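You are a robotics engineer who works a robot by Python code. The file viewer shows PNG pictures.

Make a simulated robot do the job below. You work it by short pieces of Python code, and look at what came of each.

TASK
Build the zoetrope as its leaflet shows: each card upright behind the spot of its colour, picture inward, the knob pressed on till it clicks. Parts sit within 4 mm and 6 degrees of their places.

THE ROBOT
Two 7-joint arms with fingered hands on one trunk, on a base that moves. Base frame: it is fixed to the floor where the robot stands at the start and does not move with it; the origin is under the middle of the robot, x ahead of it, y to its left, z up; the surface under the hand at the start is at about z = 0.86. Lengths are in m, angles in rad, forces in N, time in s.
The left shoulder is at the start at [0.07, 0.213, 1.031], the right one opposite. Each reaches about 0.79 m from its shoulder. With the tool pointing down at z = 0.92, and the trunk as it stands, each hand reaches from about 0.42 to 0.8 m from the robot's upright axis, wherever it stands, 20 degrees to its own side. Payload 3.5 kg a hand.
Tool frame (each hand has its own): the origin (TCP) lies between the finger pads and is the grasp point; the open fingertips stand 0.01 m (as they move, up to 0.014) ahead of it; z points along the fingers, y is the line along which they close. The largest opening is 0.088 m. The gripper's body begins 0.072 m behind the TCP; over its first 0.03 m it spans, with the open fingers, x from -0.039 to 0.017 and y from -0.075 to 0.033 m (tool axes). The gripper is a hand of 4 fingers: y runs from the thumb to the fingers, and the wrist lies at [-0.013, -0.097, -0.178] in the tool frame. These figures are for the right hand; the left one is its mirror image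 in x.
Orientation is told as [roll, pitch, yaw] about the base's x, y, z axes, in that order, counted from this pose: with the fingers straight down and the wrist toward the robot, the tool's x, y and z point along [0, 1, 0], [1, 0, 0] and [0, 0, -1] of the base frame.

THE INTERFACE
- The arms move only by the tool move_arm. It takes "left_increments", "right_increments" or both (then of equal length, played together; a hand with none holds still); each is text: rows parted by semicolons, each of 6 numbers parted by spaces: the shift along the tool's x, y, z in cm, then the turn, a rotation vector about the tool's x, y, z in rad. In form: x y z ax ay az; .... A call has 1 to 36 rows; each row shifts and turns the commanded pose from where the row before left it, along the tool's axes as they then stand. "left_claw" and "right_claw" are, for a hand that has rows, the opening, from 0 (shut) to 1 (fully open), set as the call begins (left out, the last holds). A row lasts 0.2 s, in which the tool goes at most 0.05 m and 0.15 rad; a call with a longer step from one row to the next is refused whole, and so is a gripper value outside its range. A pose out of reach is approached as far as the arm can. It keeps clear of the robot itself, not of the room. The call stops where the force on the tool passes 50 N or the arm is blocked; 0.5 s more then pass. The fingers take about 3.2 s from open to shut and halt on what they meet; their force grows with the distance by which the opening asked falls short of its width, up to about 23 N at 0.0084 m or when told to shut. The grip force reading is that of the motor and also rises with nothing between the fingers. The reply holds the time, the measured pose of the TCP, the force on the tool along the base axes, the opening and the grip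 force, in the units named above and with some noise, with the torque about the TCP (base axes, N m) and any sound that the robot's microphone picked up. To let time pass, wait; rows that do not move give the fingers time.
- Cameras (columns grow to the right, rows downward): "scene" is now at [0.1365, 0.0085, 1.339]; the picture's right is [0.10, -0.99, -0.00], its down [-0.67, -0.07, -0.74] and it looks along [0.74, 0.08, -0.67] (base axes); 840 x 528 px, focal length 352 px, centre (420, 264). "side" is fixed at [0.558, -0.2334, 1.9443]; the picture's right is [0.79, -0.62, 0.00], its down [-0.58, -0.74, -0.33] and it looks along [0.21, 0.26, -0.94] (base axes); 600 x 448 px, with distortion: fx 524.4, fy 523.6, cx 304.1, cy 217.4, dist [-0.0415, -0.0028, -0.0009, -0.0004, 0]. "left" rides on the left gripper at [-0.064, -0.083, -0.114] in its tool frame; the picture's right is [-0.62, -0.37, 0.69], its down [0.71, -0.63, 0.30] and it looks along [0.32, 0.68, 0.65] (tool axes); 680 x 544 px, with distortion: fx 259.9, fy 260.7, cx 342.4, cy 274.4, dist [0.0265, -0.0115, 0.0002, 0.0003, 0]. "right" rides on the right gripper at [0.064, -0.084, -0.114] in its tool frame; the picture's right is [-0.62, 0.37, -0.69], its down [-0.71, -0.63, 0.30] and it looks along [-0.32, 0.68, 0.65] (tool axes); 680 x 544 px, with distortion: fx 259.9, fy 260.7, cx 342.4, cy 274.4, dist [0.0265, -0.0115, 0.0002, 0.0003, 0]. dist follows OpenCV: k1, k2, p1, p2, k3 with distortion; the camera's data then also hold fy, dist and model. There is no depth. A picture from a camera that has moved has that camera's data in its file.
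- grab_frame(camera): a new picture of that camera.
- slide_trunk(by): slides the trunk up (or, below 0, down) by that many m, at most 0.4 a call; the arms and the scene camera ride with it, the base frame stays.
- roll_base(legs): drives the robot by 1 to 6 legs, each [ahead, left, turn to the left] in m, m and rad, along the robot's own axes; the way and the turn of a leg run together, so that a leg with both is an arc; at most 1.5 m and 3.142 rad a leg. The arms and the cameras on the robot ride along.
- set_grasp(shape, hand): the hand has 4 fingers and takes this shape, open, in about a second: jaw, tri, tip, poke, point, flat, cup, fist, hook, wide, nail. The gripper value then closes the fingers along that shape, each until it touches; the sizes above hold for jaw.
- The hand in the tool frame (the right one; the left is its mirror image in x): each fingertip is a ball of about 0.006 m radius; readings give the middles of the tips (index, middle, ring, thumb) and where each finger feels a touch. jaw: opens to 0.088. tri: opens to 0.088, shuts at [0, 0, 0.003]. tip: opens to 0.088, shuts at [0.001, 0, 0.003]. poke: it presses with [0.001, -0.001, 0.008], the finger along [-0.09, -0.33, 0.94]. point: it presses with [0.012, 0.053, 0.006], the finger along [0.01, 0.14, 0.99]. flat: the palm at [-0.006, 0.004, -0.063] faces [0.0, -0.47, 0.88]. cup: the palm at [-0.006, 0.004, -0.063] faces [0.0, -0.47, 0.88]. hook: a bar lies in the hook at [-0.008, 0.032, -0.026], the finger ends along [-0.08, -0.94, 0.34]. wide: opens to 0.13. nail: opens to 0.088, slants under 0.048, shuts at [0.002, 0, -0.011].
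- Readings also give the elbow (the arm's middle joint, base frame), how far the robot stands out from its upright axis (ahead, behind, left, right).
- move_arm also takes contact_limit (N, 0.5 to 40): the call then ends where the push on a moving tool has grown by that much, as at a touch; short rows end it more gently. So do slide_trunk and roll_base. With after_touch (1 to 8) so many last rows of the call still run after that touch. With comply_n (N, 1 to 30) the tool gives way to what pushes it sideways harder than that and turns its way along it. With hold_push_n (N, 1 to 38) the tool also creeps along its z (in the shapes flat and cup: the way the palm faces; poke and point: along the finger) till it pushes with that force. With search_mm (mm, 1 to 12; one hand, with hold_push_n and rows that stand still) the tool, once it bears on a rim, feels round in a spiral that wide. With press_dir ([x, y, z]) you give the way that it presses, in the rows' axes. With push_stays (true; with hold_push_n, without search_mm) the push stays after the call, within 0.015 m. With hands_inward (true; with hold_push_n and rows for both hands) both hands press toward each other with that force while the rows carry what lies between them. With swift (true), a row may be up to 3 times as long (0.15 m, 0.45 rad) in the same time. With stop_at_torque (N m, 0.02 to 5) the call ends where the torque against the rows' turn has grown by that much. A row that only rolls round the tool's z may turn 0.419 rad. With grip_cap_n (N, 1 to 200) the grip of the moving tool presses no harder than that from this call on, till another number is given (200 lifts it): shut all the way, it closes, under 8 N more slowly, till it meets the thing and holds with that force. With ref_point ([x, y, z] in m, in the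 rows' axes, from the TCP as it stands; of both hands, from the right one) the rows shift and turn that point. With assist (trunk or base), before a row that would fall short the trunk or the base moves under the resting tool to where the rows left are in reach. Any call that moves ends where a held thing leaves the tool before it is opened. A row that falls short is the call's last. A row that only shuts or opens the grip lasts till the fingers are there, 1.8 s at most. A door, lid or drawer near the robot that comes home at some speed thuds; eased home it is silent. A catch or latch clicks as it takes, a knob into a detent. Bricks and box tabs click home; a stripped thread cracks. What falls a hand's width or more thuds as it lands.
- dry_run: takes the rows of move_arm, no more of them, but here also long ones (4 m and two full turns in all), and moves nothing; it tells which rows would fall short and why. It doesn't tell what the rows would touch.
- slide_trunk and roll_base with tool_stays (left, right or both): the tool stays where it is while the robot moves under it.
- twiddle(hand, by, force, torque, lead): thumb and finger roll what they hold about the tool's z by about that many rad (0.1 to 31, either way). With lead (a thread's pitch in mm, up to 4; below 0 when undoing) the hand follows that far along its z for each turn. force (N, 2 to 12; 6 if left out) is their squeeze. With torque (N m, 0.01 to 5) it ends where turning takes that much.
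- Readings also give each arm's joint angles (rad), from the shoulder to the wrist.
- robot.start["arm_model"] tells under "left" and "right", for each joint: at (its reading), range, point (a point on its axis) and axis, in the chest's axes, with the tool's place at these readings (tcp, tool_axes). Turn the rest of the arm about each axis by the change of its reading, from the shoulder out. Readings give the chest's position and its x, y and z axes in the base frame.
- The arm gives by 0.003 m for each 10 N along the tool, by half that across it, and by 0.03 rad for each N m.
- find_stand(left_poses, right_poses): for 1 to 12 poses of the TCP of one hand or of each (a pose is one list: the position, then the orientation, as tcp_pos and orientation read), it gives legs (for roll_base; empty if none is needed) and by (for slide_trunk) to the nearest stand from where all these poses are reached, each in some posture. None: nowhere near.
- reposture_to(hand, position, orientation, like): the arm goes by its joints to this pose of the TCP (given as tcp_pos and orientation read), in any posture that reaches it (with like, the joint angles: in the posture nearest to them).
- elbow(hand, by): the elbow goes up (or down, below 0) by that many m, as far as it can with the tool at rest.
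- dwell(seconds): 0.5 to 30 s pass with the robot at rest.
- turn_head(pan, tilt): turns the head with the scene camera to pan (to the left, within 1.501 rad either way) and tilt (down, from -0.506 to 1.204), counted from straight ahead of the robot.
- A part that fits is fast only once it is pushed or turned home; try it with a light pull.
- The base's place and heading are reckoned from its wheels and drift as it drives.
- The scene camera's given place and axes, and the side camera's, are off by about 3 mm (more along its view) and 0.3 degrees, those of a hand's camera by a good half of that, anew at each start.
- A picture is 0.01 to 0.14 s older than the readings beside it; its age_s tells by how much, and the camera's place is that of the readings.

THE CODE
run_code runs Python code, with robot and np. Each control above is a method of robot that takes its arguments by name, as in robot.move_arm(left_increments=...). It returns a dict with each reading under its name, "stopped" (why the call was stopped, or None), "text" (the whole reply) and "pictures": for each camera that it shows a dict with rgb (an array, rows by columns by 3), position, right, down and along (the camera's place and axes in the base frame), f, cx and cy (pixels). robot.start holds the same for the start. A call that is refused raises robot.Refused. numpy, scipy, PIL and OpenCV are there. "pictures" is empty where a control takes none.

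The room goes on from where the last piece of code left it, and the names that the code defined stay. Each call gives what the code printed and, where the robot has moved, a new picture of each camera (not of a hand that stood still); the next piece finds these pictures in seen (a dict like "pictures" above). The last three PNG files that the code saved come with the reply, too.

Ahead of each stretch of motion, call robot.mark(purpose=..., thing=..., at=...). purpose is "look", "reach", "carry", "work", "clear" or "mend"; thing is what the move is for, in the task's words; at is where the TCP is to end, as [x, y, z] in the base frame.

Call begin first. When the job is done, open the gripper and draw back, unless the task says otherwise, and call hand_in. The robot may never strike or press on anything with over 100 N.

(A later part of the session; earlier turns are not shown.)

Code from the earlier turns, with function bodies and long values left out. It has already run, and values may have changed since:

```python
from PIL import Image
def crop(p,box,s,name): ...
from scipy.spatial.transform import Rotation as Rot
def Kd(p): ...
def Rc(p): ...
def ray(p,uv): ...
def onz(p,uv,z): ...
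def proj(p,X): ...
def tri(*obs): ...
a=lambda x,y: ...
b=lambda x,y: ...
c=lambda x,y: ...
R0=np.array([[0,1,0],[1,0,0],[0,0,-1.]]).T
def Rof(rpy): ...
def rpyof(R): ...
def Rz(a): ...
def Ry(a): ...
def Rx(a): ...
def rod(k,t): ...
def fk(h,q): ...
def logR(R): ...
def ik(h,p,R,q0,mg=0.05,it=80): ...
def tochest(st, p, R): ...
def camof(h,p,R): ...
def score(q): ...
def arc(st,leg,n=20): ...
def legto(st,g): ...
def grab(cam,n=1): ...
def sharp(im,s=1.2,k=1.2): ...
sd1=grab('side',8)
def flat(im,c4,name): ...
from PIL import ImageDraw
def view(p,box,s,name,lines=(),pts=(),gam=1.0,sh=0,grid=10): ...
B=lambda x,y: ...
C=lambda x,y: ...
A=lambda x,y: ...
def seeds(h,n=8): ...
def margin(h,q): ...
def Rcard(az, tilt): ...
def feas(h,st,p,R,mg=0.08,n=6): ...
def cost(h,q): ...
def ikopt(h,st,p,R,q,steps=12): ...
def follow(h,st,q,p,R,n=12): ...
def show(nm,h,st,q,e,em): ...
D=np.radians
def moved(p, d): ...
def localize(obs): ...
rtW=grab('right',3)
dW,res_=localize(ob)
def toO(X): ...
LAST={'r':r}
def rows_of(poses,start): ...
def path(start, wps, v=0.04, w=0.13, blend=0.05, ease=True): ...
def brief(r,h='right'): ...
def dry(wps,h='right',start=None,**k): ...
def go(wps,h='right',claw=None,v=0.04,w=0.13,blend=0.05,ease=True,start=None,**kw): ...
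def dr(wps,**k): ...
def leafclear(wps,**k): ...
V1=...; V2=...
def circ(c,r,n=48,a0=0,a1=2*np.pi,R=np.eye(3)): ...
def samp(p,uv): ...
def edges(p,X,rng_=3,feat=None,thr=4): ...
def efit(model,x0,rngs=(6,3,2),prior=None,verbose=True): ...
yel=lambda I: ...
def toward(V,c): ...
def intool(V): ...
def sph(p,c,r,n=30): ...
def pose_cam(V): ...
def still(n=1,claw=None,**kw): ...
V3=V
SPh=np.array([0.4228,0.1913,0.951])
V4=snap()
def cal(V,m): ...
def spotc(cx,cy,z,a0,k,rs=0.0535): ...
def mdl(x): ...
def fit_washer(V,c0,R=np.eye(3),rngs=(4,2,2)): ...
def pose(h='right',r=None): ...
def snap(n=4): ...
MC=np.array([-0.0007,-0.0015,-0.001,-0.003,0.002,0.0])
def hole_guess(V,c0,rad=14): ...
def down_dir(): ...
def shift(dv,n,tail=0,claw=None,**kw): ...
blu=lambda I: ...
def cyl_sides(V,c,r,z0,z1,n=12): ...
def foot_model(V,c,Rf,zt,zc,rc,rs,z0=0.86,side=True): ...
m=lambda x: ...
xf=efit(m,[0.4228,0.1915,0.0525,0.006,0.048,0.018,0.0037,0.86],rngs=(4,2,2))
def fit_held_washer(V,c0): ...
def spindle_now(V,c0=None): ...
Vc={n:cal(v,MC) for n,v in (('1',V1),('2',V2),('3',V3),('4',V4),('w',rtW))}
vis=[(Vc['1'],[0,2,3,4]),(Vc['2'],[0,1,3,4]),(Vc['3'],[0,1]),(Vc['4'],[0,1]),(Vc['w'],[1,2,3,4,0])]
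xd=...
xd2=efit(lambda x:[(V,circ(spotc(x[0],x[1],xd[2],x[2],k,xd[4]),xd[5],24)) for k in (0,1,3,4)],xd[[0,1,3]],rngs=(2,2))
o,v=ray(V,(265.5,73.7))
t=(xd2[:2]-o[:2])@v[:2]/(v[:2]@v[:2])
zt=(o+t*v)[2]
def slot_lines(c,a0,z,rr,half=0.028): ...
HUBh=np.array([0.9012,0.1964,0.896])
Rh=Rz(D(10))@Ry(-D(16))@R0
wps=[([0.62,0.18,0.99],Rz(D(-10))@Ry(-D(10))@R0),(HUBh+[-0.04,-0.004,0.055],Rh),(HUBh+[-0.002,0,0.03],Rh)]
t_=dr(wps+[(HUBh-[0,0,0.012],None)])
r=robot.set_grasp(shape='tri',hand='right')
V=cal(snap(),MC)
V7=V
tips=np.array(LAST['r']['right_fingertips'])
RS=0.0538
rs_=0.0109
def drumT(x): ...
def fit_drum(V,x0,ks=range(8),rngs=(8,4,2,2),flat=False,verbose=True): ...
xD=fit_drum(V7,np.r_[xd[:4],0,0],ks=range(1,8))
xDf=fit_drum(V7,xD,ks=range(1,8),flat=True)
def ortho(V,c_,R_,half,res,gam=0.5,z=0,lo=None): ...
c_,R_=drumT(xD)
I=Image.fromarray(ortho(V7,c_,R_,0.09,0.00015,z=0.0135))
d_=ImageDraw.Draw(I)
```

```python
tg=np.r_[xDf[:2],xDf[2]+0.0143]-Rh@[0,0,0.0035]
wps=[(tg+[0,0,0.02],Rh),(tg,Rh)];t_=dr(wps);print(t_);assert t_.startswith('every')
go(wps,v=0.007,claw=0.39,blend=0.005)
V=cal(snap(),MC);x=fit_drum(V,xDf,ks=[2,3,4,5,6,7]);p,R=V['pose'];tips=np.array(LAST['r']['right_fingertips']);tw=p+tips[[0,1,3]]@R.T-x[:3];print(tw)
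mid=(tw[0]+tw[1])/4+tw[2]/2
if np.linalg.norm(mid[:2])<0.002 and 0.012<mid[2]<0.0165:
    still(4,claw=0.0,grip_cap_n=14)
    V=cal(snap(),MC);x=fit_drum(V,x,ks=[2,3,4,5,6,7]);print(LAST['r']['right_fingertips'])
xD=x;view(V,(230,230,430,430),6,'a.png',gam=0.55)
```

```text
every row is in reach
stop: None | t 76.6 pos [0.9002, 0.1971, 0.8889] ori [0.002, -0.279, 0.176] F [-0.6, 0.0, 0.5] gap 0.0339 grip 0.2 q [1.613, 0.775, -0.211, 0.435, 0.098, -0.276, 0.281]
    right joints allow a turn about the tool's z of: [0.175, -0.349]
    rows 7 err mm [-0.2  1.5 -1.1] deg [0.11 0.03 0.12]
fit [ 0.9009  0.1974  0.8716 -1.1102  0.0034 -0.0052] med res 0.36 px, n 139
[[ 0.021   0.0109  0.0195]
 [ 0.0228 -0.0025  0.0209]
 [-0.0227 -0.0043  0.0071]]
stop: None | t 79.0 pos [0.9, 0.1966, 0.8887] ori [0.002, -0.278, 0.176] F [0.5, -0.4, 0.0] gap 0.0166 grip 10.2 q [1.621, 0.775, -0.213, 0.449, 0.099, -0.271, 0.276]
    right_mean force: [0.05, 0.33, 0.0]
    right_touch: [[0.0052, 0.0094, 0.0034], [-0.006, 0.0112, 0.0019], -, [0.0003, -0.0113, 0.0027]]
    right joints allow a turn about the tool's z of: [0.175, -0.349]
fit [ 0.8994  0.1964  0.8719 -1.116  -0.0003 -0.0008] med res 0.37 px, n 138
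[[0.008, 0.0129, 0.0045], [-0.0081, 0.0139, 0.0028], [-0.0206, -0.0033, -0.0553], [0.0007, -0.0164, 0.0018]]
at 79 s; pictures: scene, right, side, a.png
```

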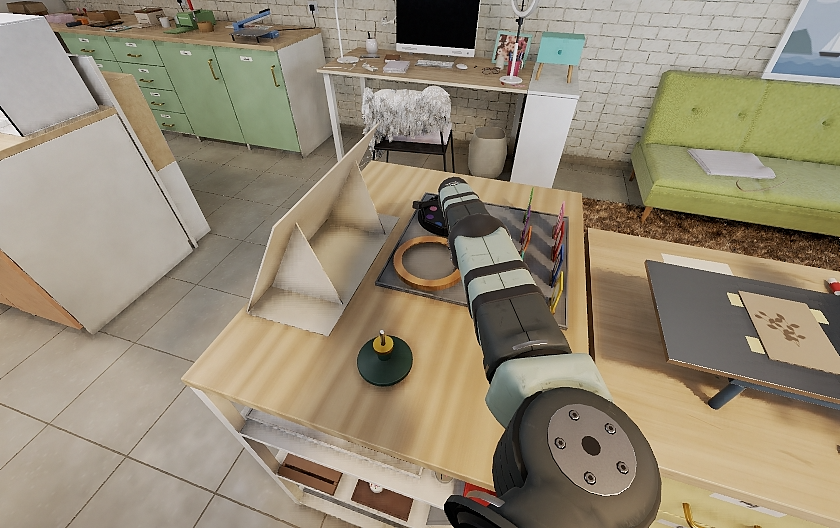

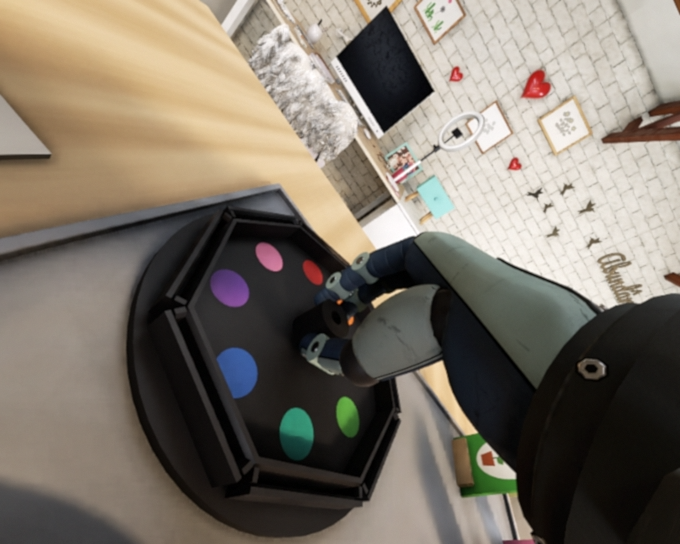

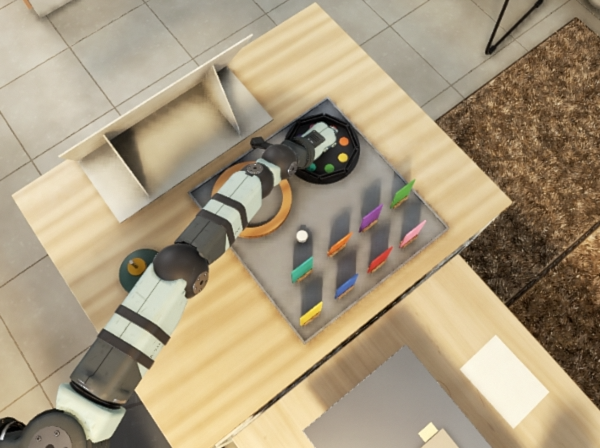

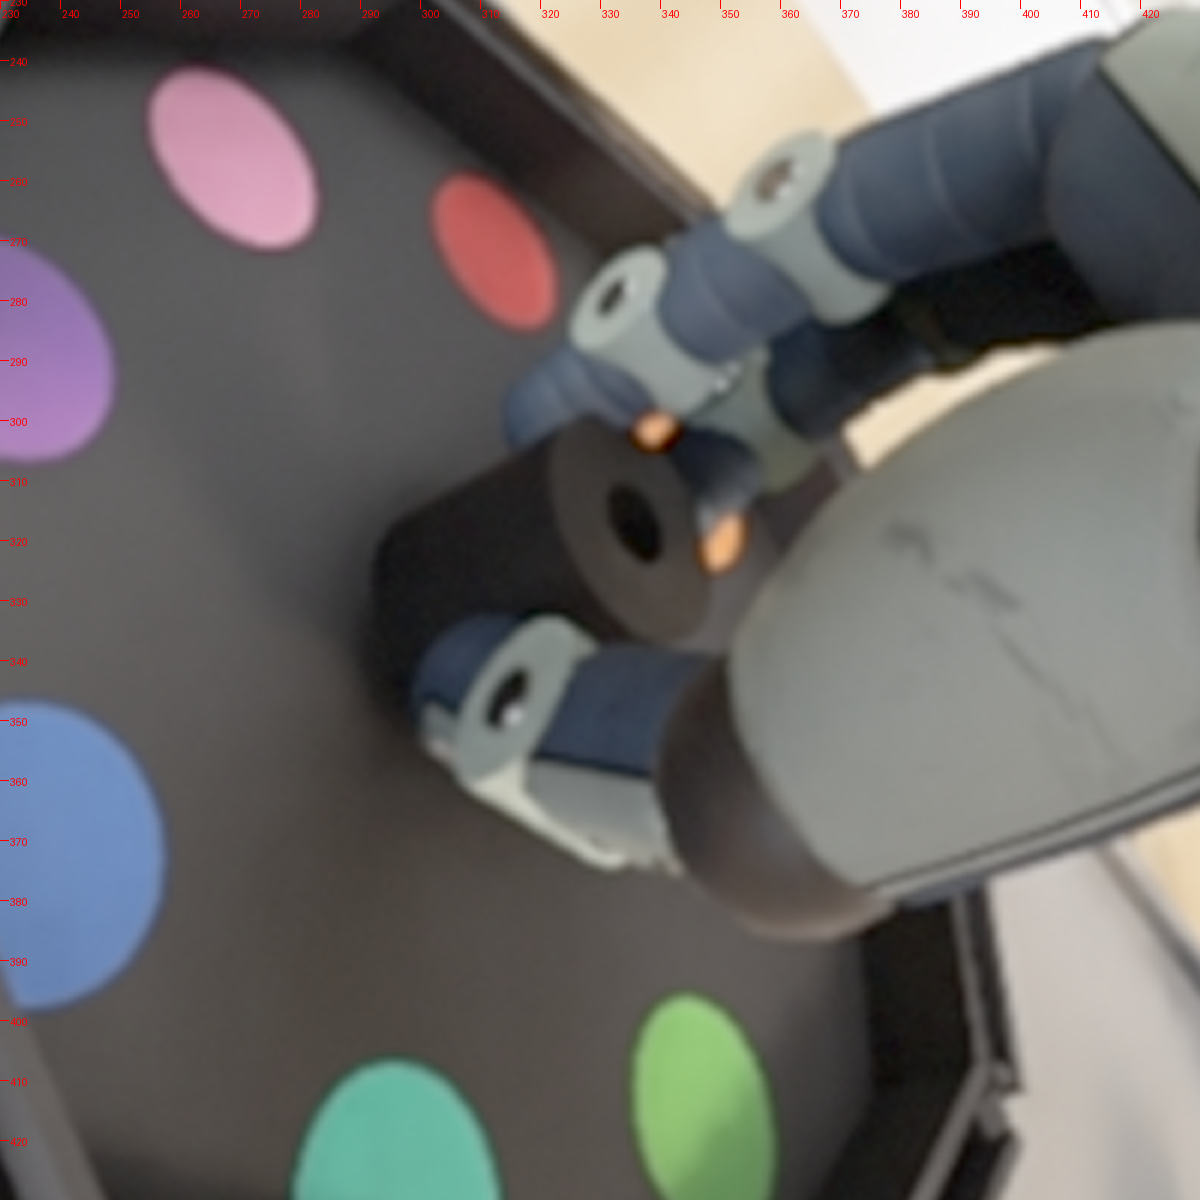

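```python
rs_=0.0111
def relT(V,x): p,R=V['pose'];c_,R_=drumT(x);return R.T@(c_-p),R.T@R_
def absx(V,rel):
    p,R=V['pose'];c_=p+R@rel[0];R_=R@rel[1];ax=np.cross([0,0,1],R_[:,2]);ax=ax/np.linalg.norm(ax)*np.arccos(R_[2,2]);Rr=Rot.from_rotvec(-ax).as_matrix()@R_
    return np.r_[c_,np.arctan2(Rr[1,0],Rr[0,0]),ax[:2]]
xD=fit_drum(V,xD,ks=[2,3,4,5,6,7]);rel=relT(V,xD)
robot.mark(purpose='carry',thing='drum',at=[0.4228,0.1917,0.942])
p,R=pose();go([(p+[-0.003,0,0.03],R),(p+[-0.03,-0.003,0.065],R)],v=0.015,blend=0.02)
V=cal(snap(),MC);x=fit_drum(V,absx(V,rel),ks=[2,3,4,5,6,7]);rel=relT(V,x);print(rel[0],np.degrees(x[3:]))
c_,R_=drumT(x);view(V,(110,190,430,544),3.4,'a.png',gam=0.55,lines=[c_+circ(spotc(0,0,0,0,k,RS),rs_,24)@R_.T for k in range(8)])
```

```text
fit [ 0.8991  0.1957  0.8719 -1.1092  0.0116 -0.0002] med res 0.50 px, n 125
stop: None | t 81.3 pos [0.8692, 0.1905, 0.9528] ori [0.002, -0.278, 0.176] F [-0.2, 0.0, -1.8] gap 0.0154 grip 14.2 q [2.101, 0.705, -0.386, 0.949, 0.192, -0.108, 0.155]
    right_touch: [[0.0067, 0.0102, 0.0025], [-0.0055, 0.0112, 0.0018], -, [0.0004, -0.012, 0.0021]]
    right joints allow a turn about the tool's z of: [0.698, -0.873]
    rows 7 err mm [-0.8 -3.1 -0.9] deg [ 0. -0. -0.]
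fit [ 0.8699  0.1895  0.9353 -1.0975  0.0031 -0.0582] med res 0.49 px, n 126
[-0.0011 -0.0044  0.017 ] [-62.8803   0.1772  -3.3338]
at 81 s; pictures: scene, right, side, a.png
```

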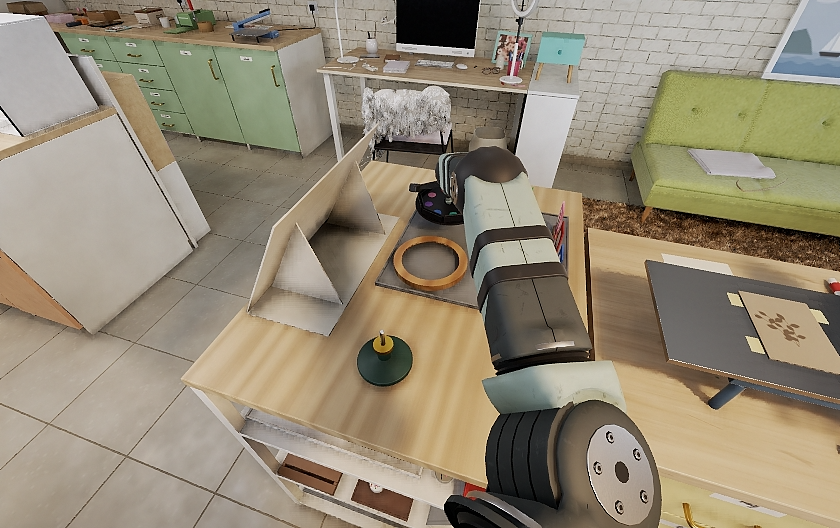

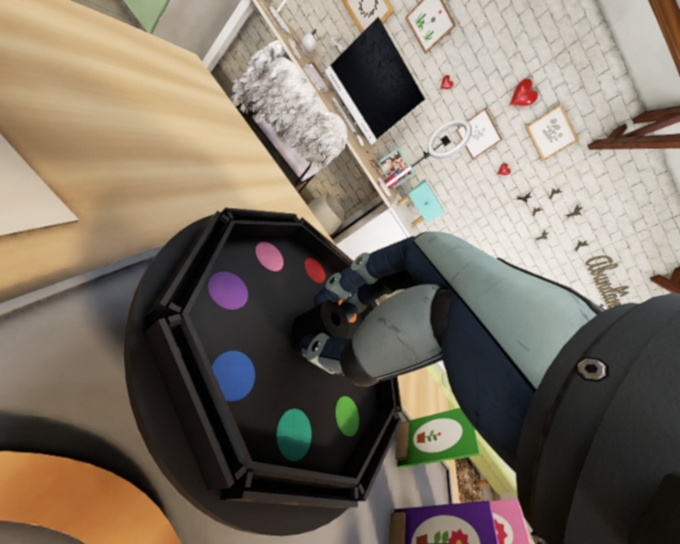

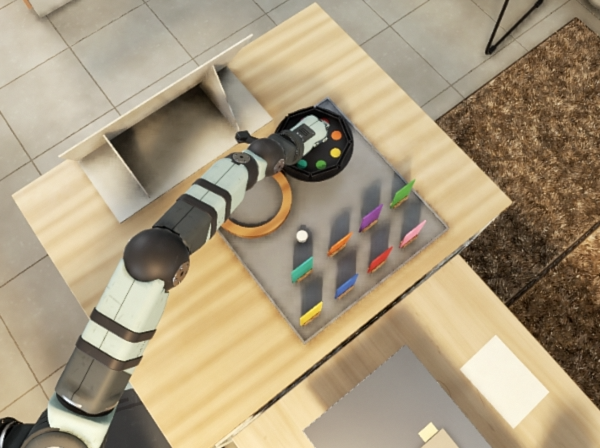

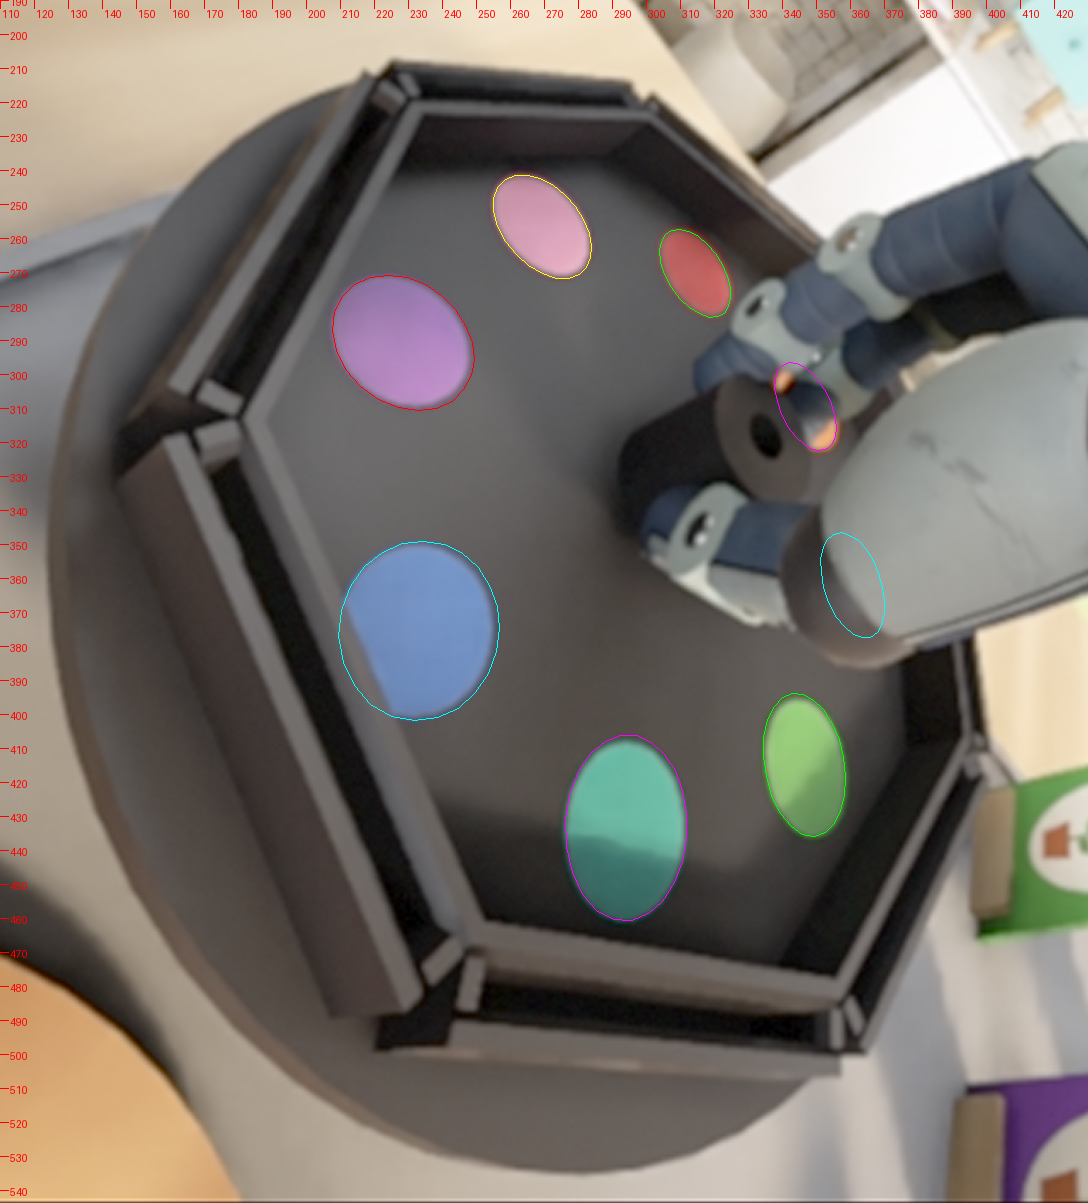

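```python
def m(x):
    c_,R_=drumT(x);return [(V7,c_+circ(spotc(0,0,0,0,k,RS),x[6],24)@R_.T,None,12) for k in range(1,8)]
xx=efit(m,np.r_[xDf,0.0107],rngs=(2,2));rs_=xx[6]
x=fit_drum(V,x,ks=[2,3,4,5,6,7]);rel=relT(V,x)
def hand_for(rel,c_,R_): Rt=R_@rel[1].T;return np.array(c_)-Rt@rel[0],Rt
SPh=np.array([0.4228,0.1917,0.9537])
tg,Rt=hand_for(rel,SPh+[0,0,0.006+0.014],Rz(D(-88)));print(tg,rpyof(Rt))
p,R=pose()
wps=[([0.66,0.185,1.0],Rz(D(10))@Rt),(tg+[0.04,0,0.012],Rt),(tg,Rt)]
t_=dr(wps+[(tg-[0,0,0.05],Rt)]);print(t_,leafclear(wps+[(tg-[0,0,0.05],Rt)]));assert t_.startswith('every')
go(wps,v=0.035)
V=cal(snap(),MC);x=fit_drum(V,absx(V,rel),ks=[2,3,4,5,6,7]);rel=relT(V,x);print(rel[0],np.degrees(x[3:]))
c_,R_=drumT(x);view(V,(0,100,430,544),2.8,'a.png',gam=0.7,lines=[c_+circ(spotc(0,0,0,0,k,RS),rs_,24)@R_.T for k in range(8)]+[circ([SPh[0],SPh[1],xf[7]],xf[2])])
```

```text
fit [ 0.9007  0.1959  0.873  -1.1149  0.0019  0.0008  0.0106] med res 0.12 px, n 166
fit [ 0.8688  0.19    0.9361 -1.1012 -0.0007 -0.0589] med res 0.10 px, n 139
[0.4243 0.1916 0.9904] [ 0.0133 -0.2202 -0.2615]
every row is in reach 0.06957513544831093
stop: None | t 85.4 pos [0.425, 0.1932, 0.9894] ori [0.01, -0.221, -0.261] F [0.4, -0.5, -1.1] gap 0.0146 grip 14.3 q [2.648, -0.124, 0.309, 2.32, 0.965, -0.361, 1.475]
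    right_touch: [[0.0063, 0.0093, 0.0028], [-0.0044, 0.0101, 0.003], -, [0.0007, -0.0119, 0.003]]
    right joints allow a turn about the tool's z of: [2.269, -0.524]
    rows 15 err mm [ 0.7  1.6 -1. ] deg [-0.19  0.   -0.01]
fit [ 0.4234  0.1936  0.9727 -1.5243  0.0047 -0.0098] med res 0.09 px, n 139
[-0.0002 -0.0052  0.016 ] [-87.334    0.2681  -0.5604]
at 85 s; pictures: scene, right, side, a.png
```

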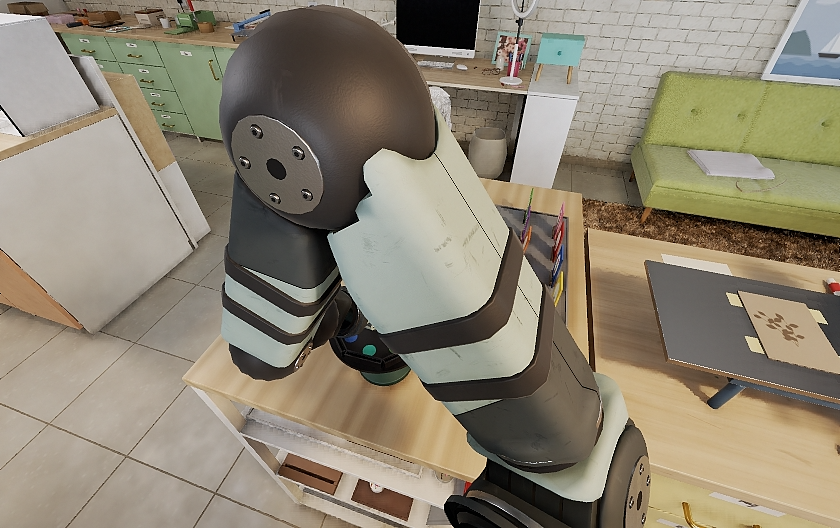

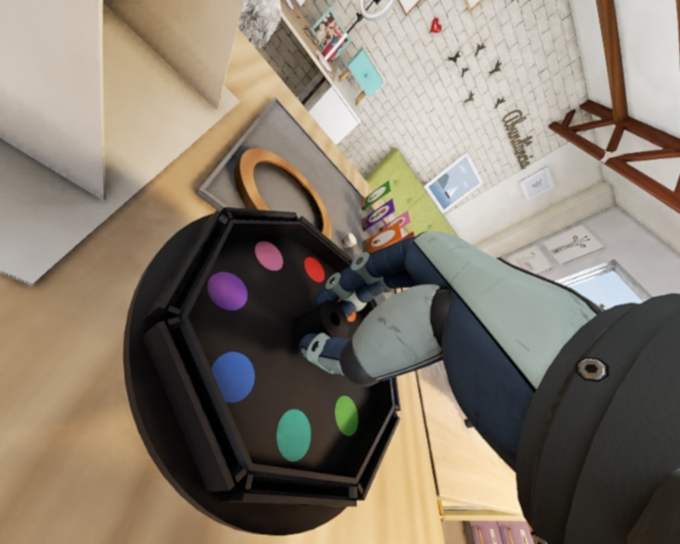

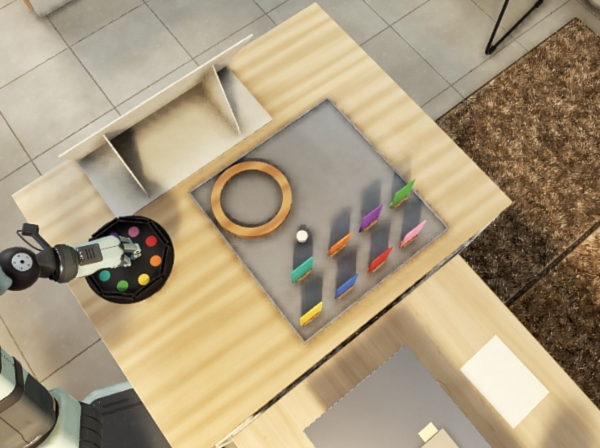

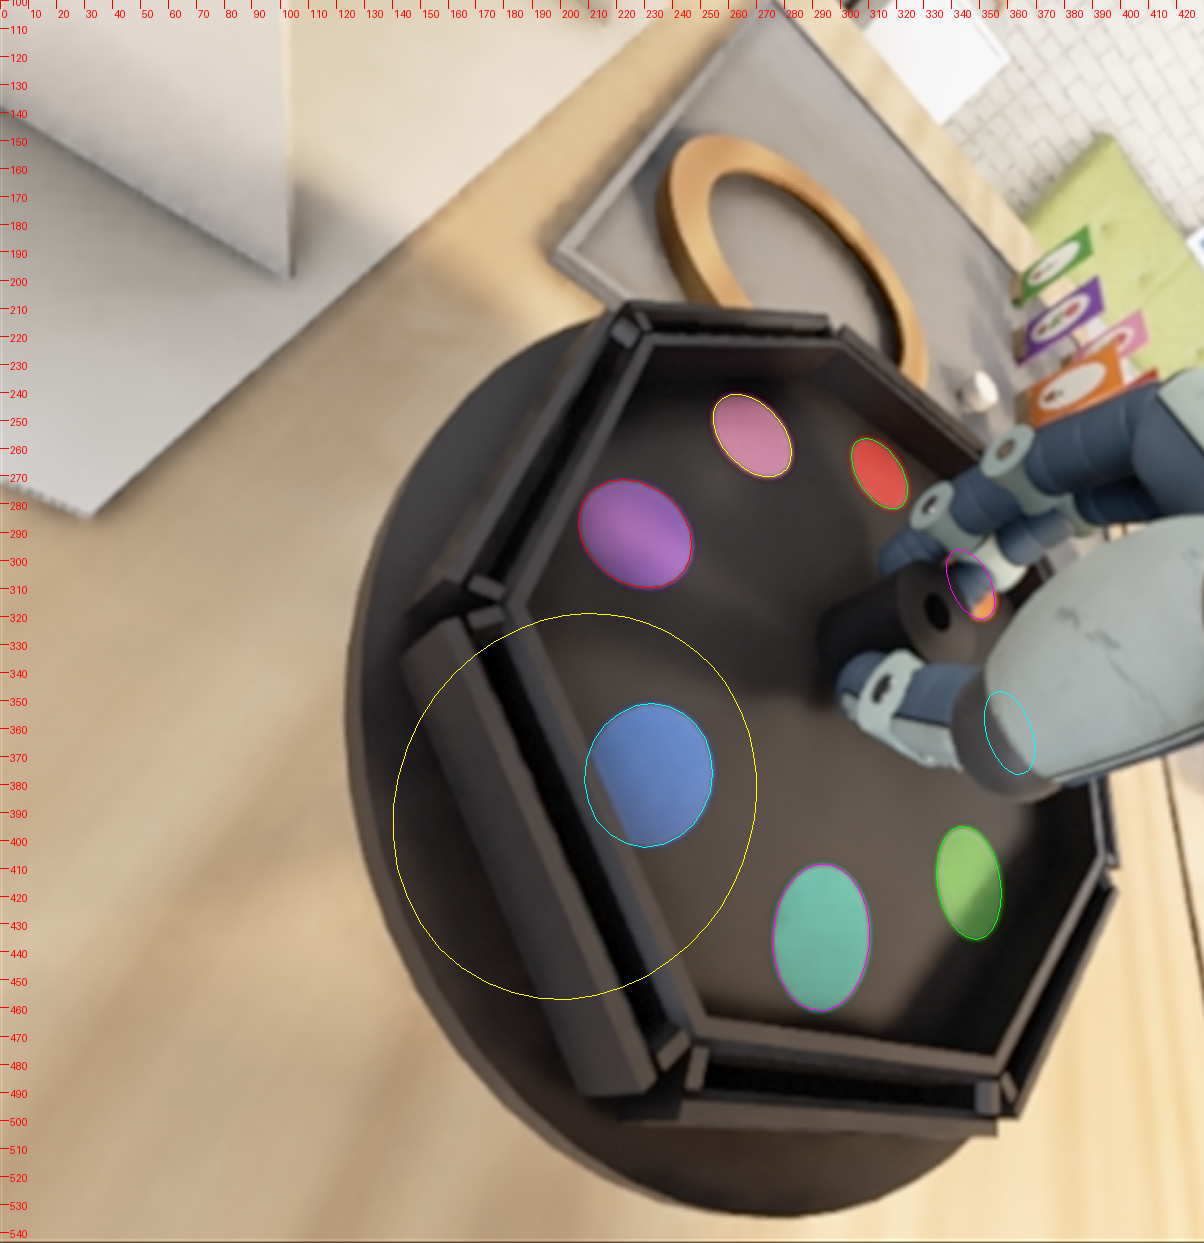

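```python
def camO(p,m=np.zeros(6),piv=np.array([0.43,0.19,0.92])):
    q=dict(p);Q=Rot.from_rotvec(m[3:]).as_matrix();q['position']=piv+Q@(toO(p['position'])-piv)+m[:3];M=Q@Rz(-dW[2])@Rc(p);q['right'],q['down'],q['along']=M.T;return q
def m(x):
    q=camO(sd1,x[:6]);c_,R_=drumT(xx)
    return [(q,c_+circ(spotc(0,0,0,0,k,RS),x[6],16)@R_.T,None,12) for k in range(6)]+foot_model(q,SPh[:2],xf[2]+x[7],*xf[3:8],side=False)[:2]+[(q,circ([0.6694,0.0597,0.8742],0.018,20),yel)]
xsd=efit(m,[0.003,0.001,0,0,0,0,0.0106,0],rngs=(3,2,2),prior=lambda x:0.3*x[:6]/np.array([.005]*3+[.005]*3));MS=xsd[:6]
q1=camO(sd1,MS);print(proj(q1,SPh))
q=camO(grab('side',5),MS)
def m(y):
    c_,R_=drumT(np.r_[y[0],y[1],x[2],y[2],x[4:]]);return [(q,c_+circ(spotc(0,0,0,0,k,RS),xsd[6],16)@R_.T,None,12) for k in (0,1,2,3,6,7)]
y=efit(m,x[[0,1,3]],rngs=(3,2,2));print('hand cam',x[:4])
view(q1,(115,243,173,301),18,'a.png',gam=0.7,lines=[circ(SPh,0.0037)]+[a_[1] for a_ in foot_model(q1,SPh[:2],*xf[2:8],side=False)])
```

```text
fit [ 0.0049  0.0012  0.0019 -0.0112  0.0033 -0.0053  0.0106  0.0001] med res 0.10 px, n 182
[[130.8067 262.1968]]
fit [ 0.4248  0.1951 -1.5266] med res 0.10 px, n 93
hand cam [ 0.4234  0.1936  0.9727 -1.5243]
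at 85 s; pictures: a.png
```

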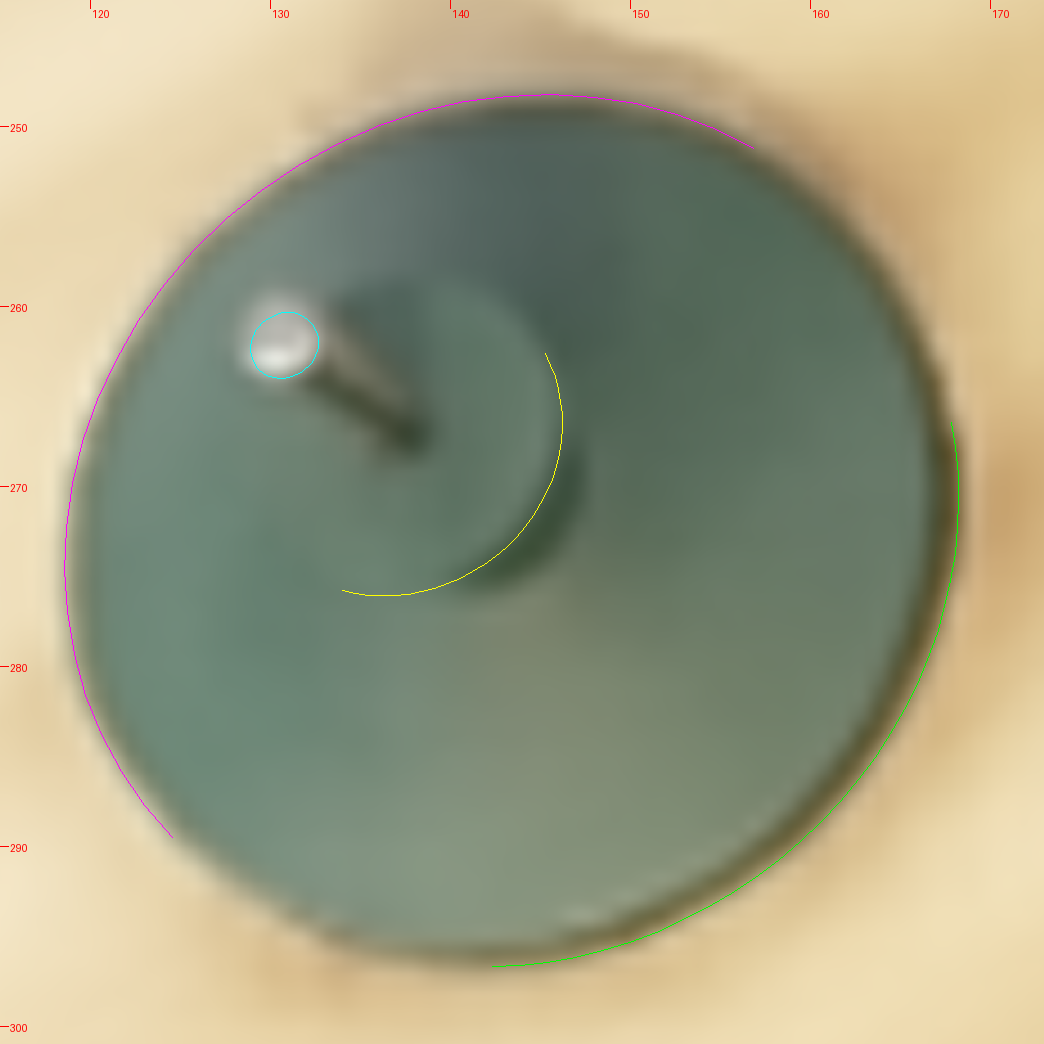

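```python
def side_drum(x,ks,n=4):
    q=camO(grab('side',n),MS)
    def m(y):
        c_,R_=drumT(np.r_[y[0],y[1],x[2],y[2],x[4:]]);return [(q,c_+circ(spotc(0,0,0,0,k,RS),xsd[6],16)@R_.T,None,12) for k in ks]
    return efit(m,x[[0,1,3]],rngs=(3,2,2))
tg,Rt=hand_for(rel,x[:3]+[-0.0014,-0.0023,-0.010],Rz(x[3]))
go([(tg,Rt)],v=0.004,ease=False)
V=cal(snap(),MC);x=fit_drum(V,absx(V,rel),ks=[2,3,4,5,6,7]);rel=relT(V,x);y=side_drum(x,(0,1,2,3,6,7))
off=0.4*(SPh[:2]-x[:2])+0.6*(np.array([0.4229,0.1922])-y[:2]);print('off',off*1e3)
assert np.linalg.norm(off)<0.002
p,R=pose();o3=np.r_[off,0]
go([(p+o3+[0,0,-0.001],R),(p+o3+[0,0,-0.040],R)],v=0.002,ease=False,blend=0.001,contact_limit=2.0)
V=cal(snap(),MC);x=fit_drum(V,absx(V,rel),ks=[2,3,4,5,6,7]);rel=relT(V,x);y=side_drum(x,(0,1,2,3,6,7))
view(V,(230,230,430,430),6,'a.png',gam=0.55)
```

```text
stop: None | t 86.3 pos [0.4255, 0.1913, 0.9783] ori [0.004, -0.216, -0.258] F [0.4, 0.3, -1.6] gap 0.0146 grip 13.8 q [2.62, -0.122, 0.305, 2.327, 0.956, -0.342, 1.496]
    right_touch: [[0.0061, 0.0099, 0.0036], [-0.0049, 0.0103, 0.0036], -, [0.0004, -0.0113, 0.0026]]
    right joints allow a turn about the tool's z of: [2.269, -0.524]
    rows 3 err mm [ 1.7  0.3 -1.1] deg [ 0.02 -0.2   0.1 ]
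fit [ 0.4239  0.1919  0.9616 -1.5445  0.0099 -0.0084] med res 0.08 px, n 139
fit [ 0.4239  0.1934 -1.5507] med res 0.11 px, n 92
off [-1.0417 -0.8146]
stop: stopped in row 4 (right hand): the force on the tool changed by as much as was asked; the commanded pose now lies on the row's line, as far along as the tool got | t 87.7 pos [0.4243, 0.1892, 0.9759] ori [0.004, -0.216, -0.258] F [-1.0, 1.1, -1.3] gap 0.0146 grip 14.0 q [2.609, -0.124, 0.305, 2.33, 0.955, -0.333, 1.508]
    right_touch: [[0.0058, 0.0095, 0.003], [-0.0061, 0.01, 0.0021], -, [0.0014, -0.012, 0.0038]]
    right joints allow a turn about the tool's z of: [2.269, -0.524]
    stopped in row 4 (right hand): the force on the tool changed by as much as was asked; the commanded pose now lies on the row's line, as far along as the tool got
    rows 21 err mm [-0.2 -1.3 37.6] deg [ 0. -0. -0.]
fit [ 0.4228  0.1906  0.9591 -1.5557  0.0487 -0.0167] med res 0.11 px, n 138
fit [ 0.4234  0.193  -1.5635] med res 0.10 px, n 96
at 88 s; pictures: scene, right, side, a.png
```

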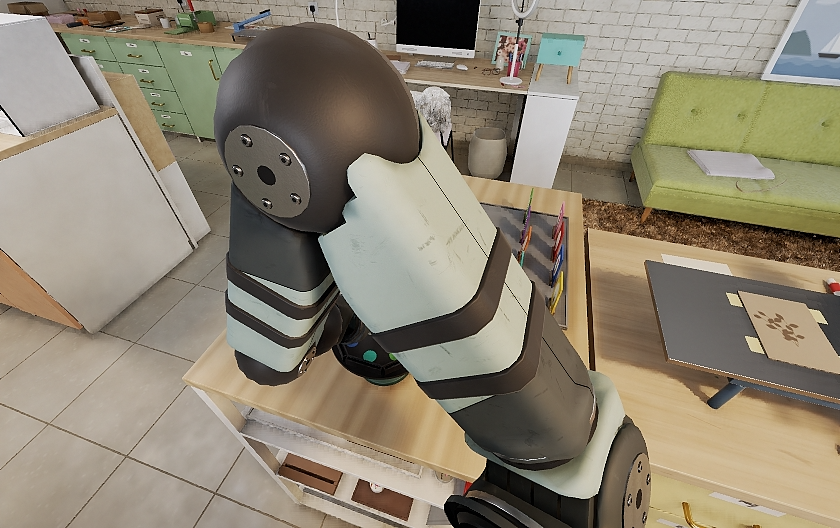

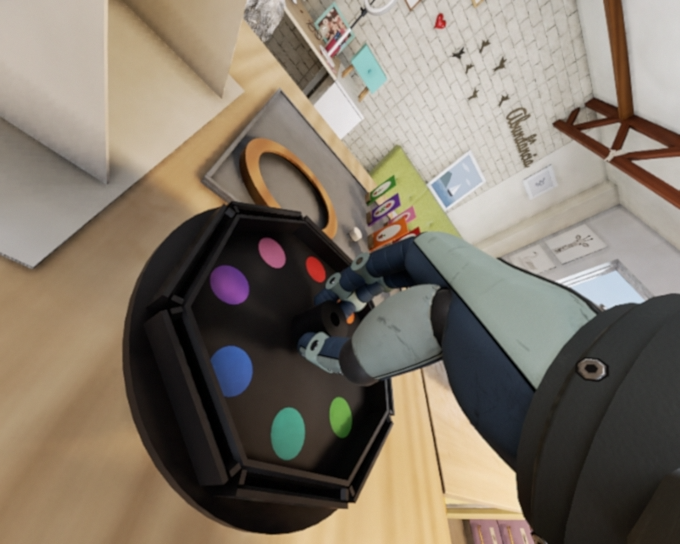

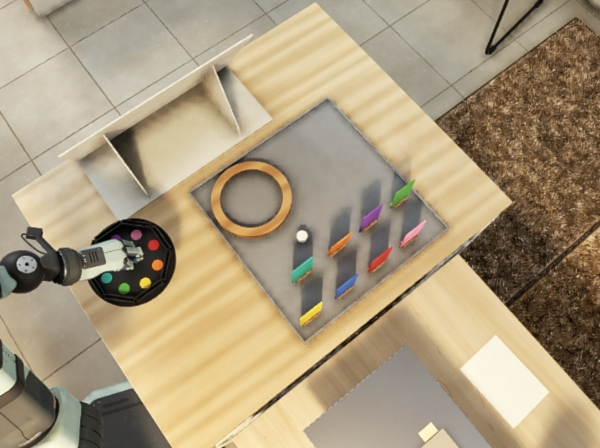

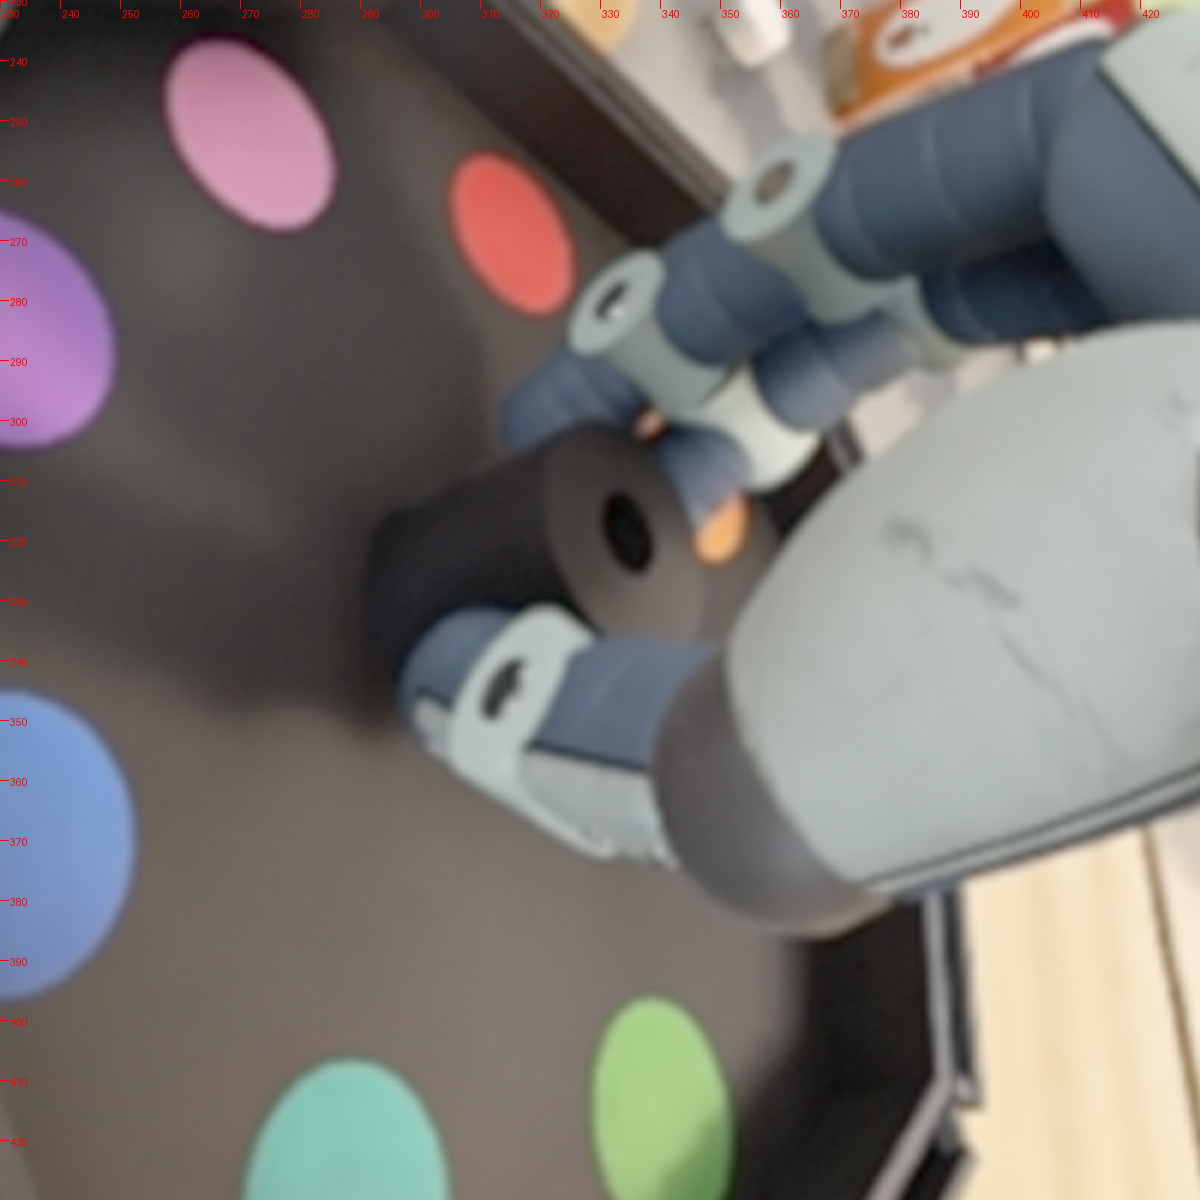

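```python
p,R=pose();c_,R_=drumT(x);bot=c_-R_[:,2]*0.0065
Q=Rot.from_rotvec([-0.035,0.012,0]).as_matrix();p1=bot+Q@(p-bot)+[0,0.0009,0.0005];R1=Q@R
go([(p1,R1),(p1+[0,0,-0.038],R1)],v=0.0018,w=0.02,ease=False,blend=0.0005,contact_limit=2.5)
V=cal(snap(),MC);x=fit_drum(V,absx(V,rel),ks=[2,3,4,5,6,7]);rel=relT(V,x);y=side_drum(x,(0,1,2,3,6,7))
view(V,(230,230,430,430),6,'a.png',gam=0.55)
```

```text
stop: stopped in row 15 (right hand): the force on the tool changed by as much as was asked; the commanded pose now lies on the row's line, as far along as the tool got | t 91.2 pos [0.4225, 0.191, 0.9564] ori [-0.03, -0.207, -0.251] F [1.3, 0.1, -1.4] gap 0.0147 grip 13.9 q [2.532, -0.134, 0.293, 2.297, 0.946, -0.323, 1.513]
    right_touch: [[0.0059, 0.0099, 0.0027], [-0.006, 0.0098, 0.0032], -, [0.0009, -0.0124, 0.0033]]
    right joints allow a turn about the tool's z of: [2.269, -0.524]
    stopped in row 15 (right hand): the force on the tool changed by as much as was asked; the commanded pose now lies on the row's line, as far along as the tool got
    rows 23 err mm [-2.1  0.1 18. ] deg [ 0.29  0.29 -0.01]
fit [ 0.4211  0.1915  0.9397 -1.5679 -0.0047 -0.0051] med res 0.09 px, n 139
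fit [ 0.4228  0.1929 -1.5724] med res 0.10 px, n 94
at 91 s; pictures: scene, right, side, a.png
```

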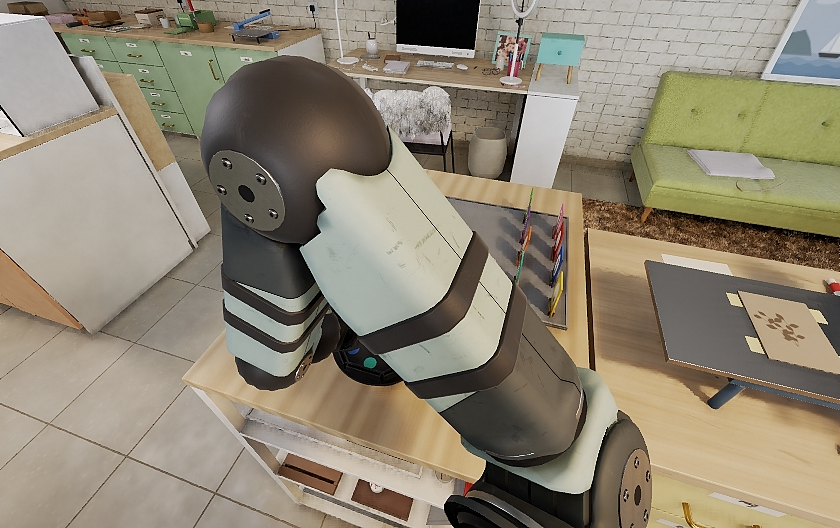

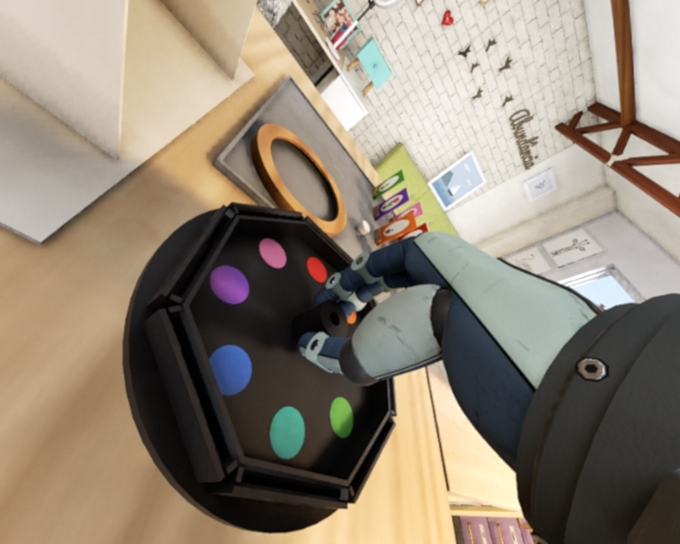

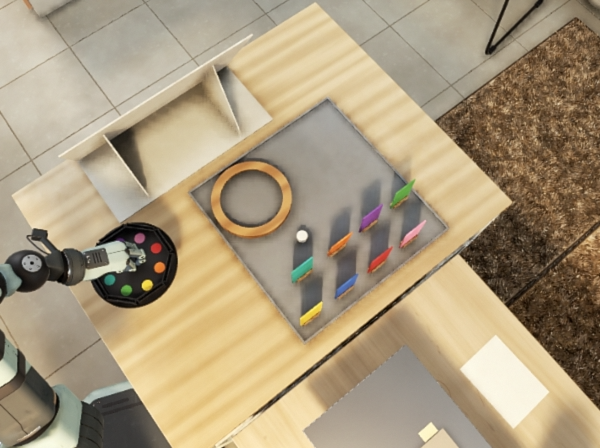

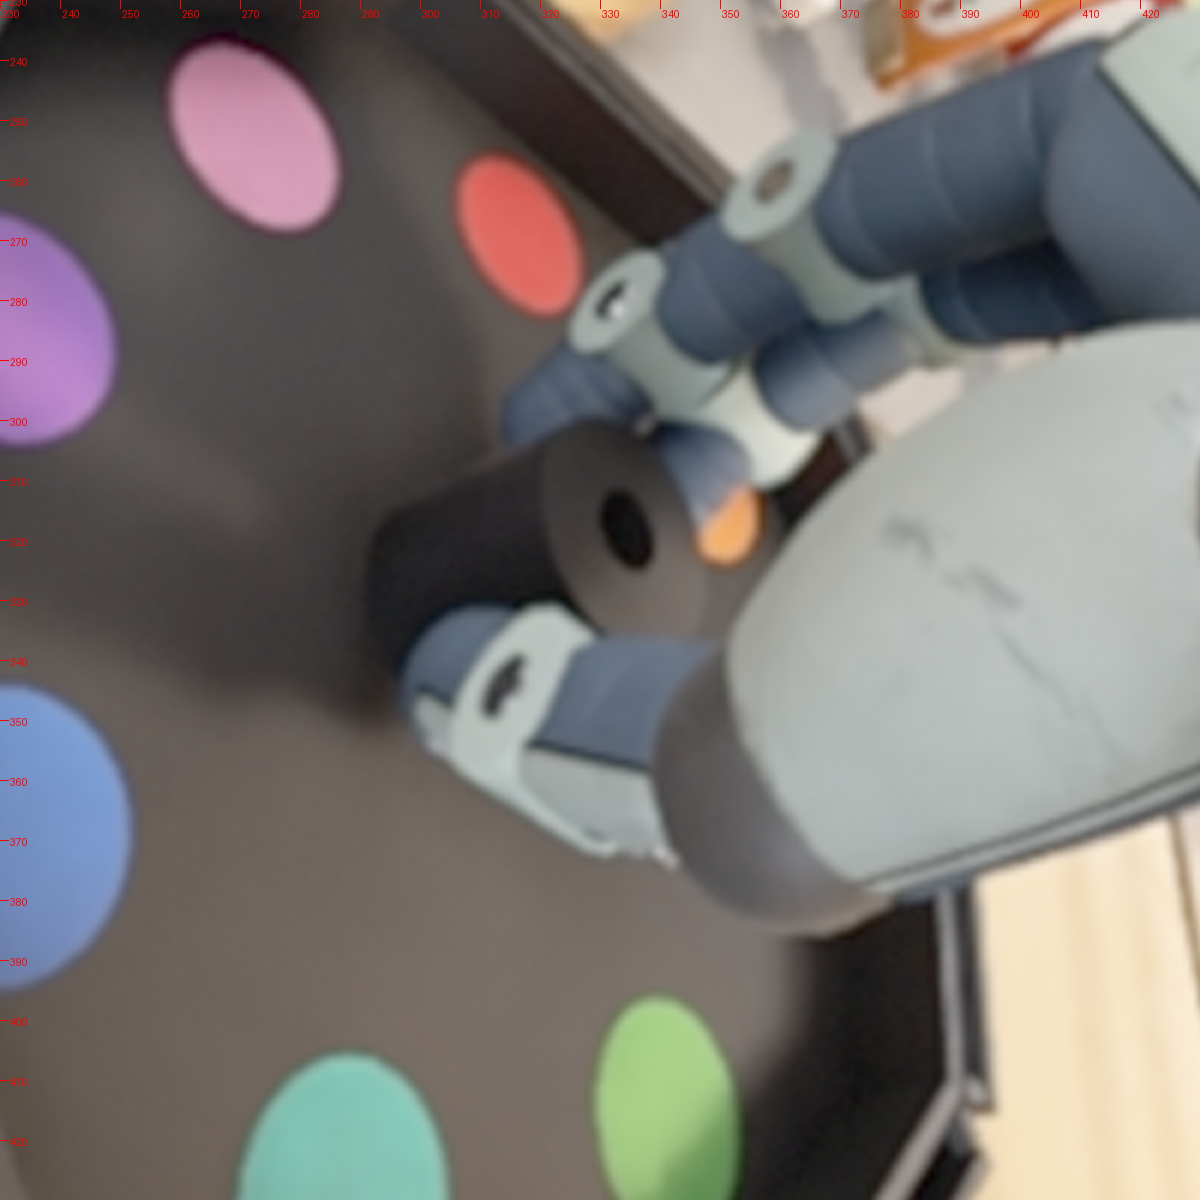

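```python
p,R=pose()
go([(p+[0.0007,0,-0.002],R),(p+[0.0007,0,-0.018],R)],v=0.002,ease=False,blend=0.0005,contact_limit=4.0)
V=cal(snap(),MC);x=fit_drum(V,absx(V,rel),ks=[2,3,4,5,6,7]);rel=relT(V,x);y=side_drum(x,(0,1,2,3,6,7))
view(V,(230,230,430,430),6,'a.png',gam=0.55)
```

```text
stop: stopped in row 10 (right hand): the force on the tool changed by as much as was asked; the commanded pose now lies on the row's line, as far along as the tool got | t 94.0 pos [0.4231, 0.1919, 0.9415] ori [-0.03, -0.207, -0.251] F [-0.4, -0.6, -1.2] gap 0.0145 grip 13.6 q [2.478, -0.141, 0.283, 2.285, 0.941, -0.291, 1.543]
    right_touch: [[0.0061, 0.0107, 0.0031], [-0.0061, 0.0109, 0.0034], -, [-0.0001, -0.0123, 0.0031]]
    right joints allow a turn about the tool's z of: [2.269, -0.698]
    stopped in row 10 (right hand): the force on the tool changed by as much as was asked; the commanded pose now lies on the row's line, as far along as the tool got
    rows 10 err mm [-0.1  0.9  3.1] deg [ 0. -0.  0.]
fit [ 0.4216  0.1919  0.9249 -1.5367  0.0045 -0.0002] med res 0.10 px, n 138
fit [ 0.423   0.1931 -1.5416] med res 0.07 px, n 96
at 94 s; pictures: scene, right, side, a.png
```

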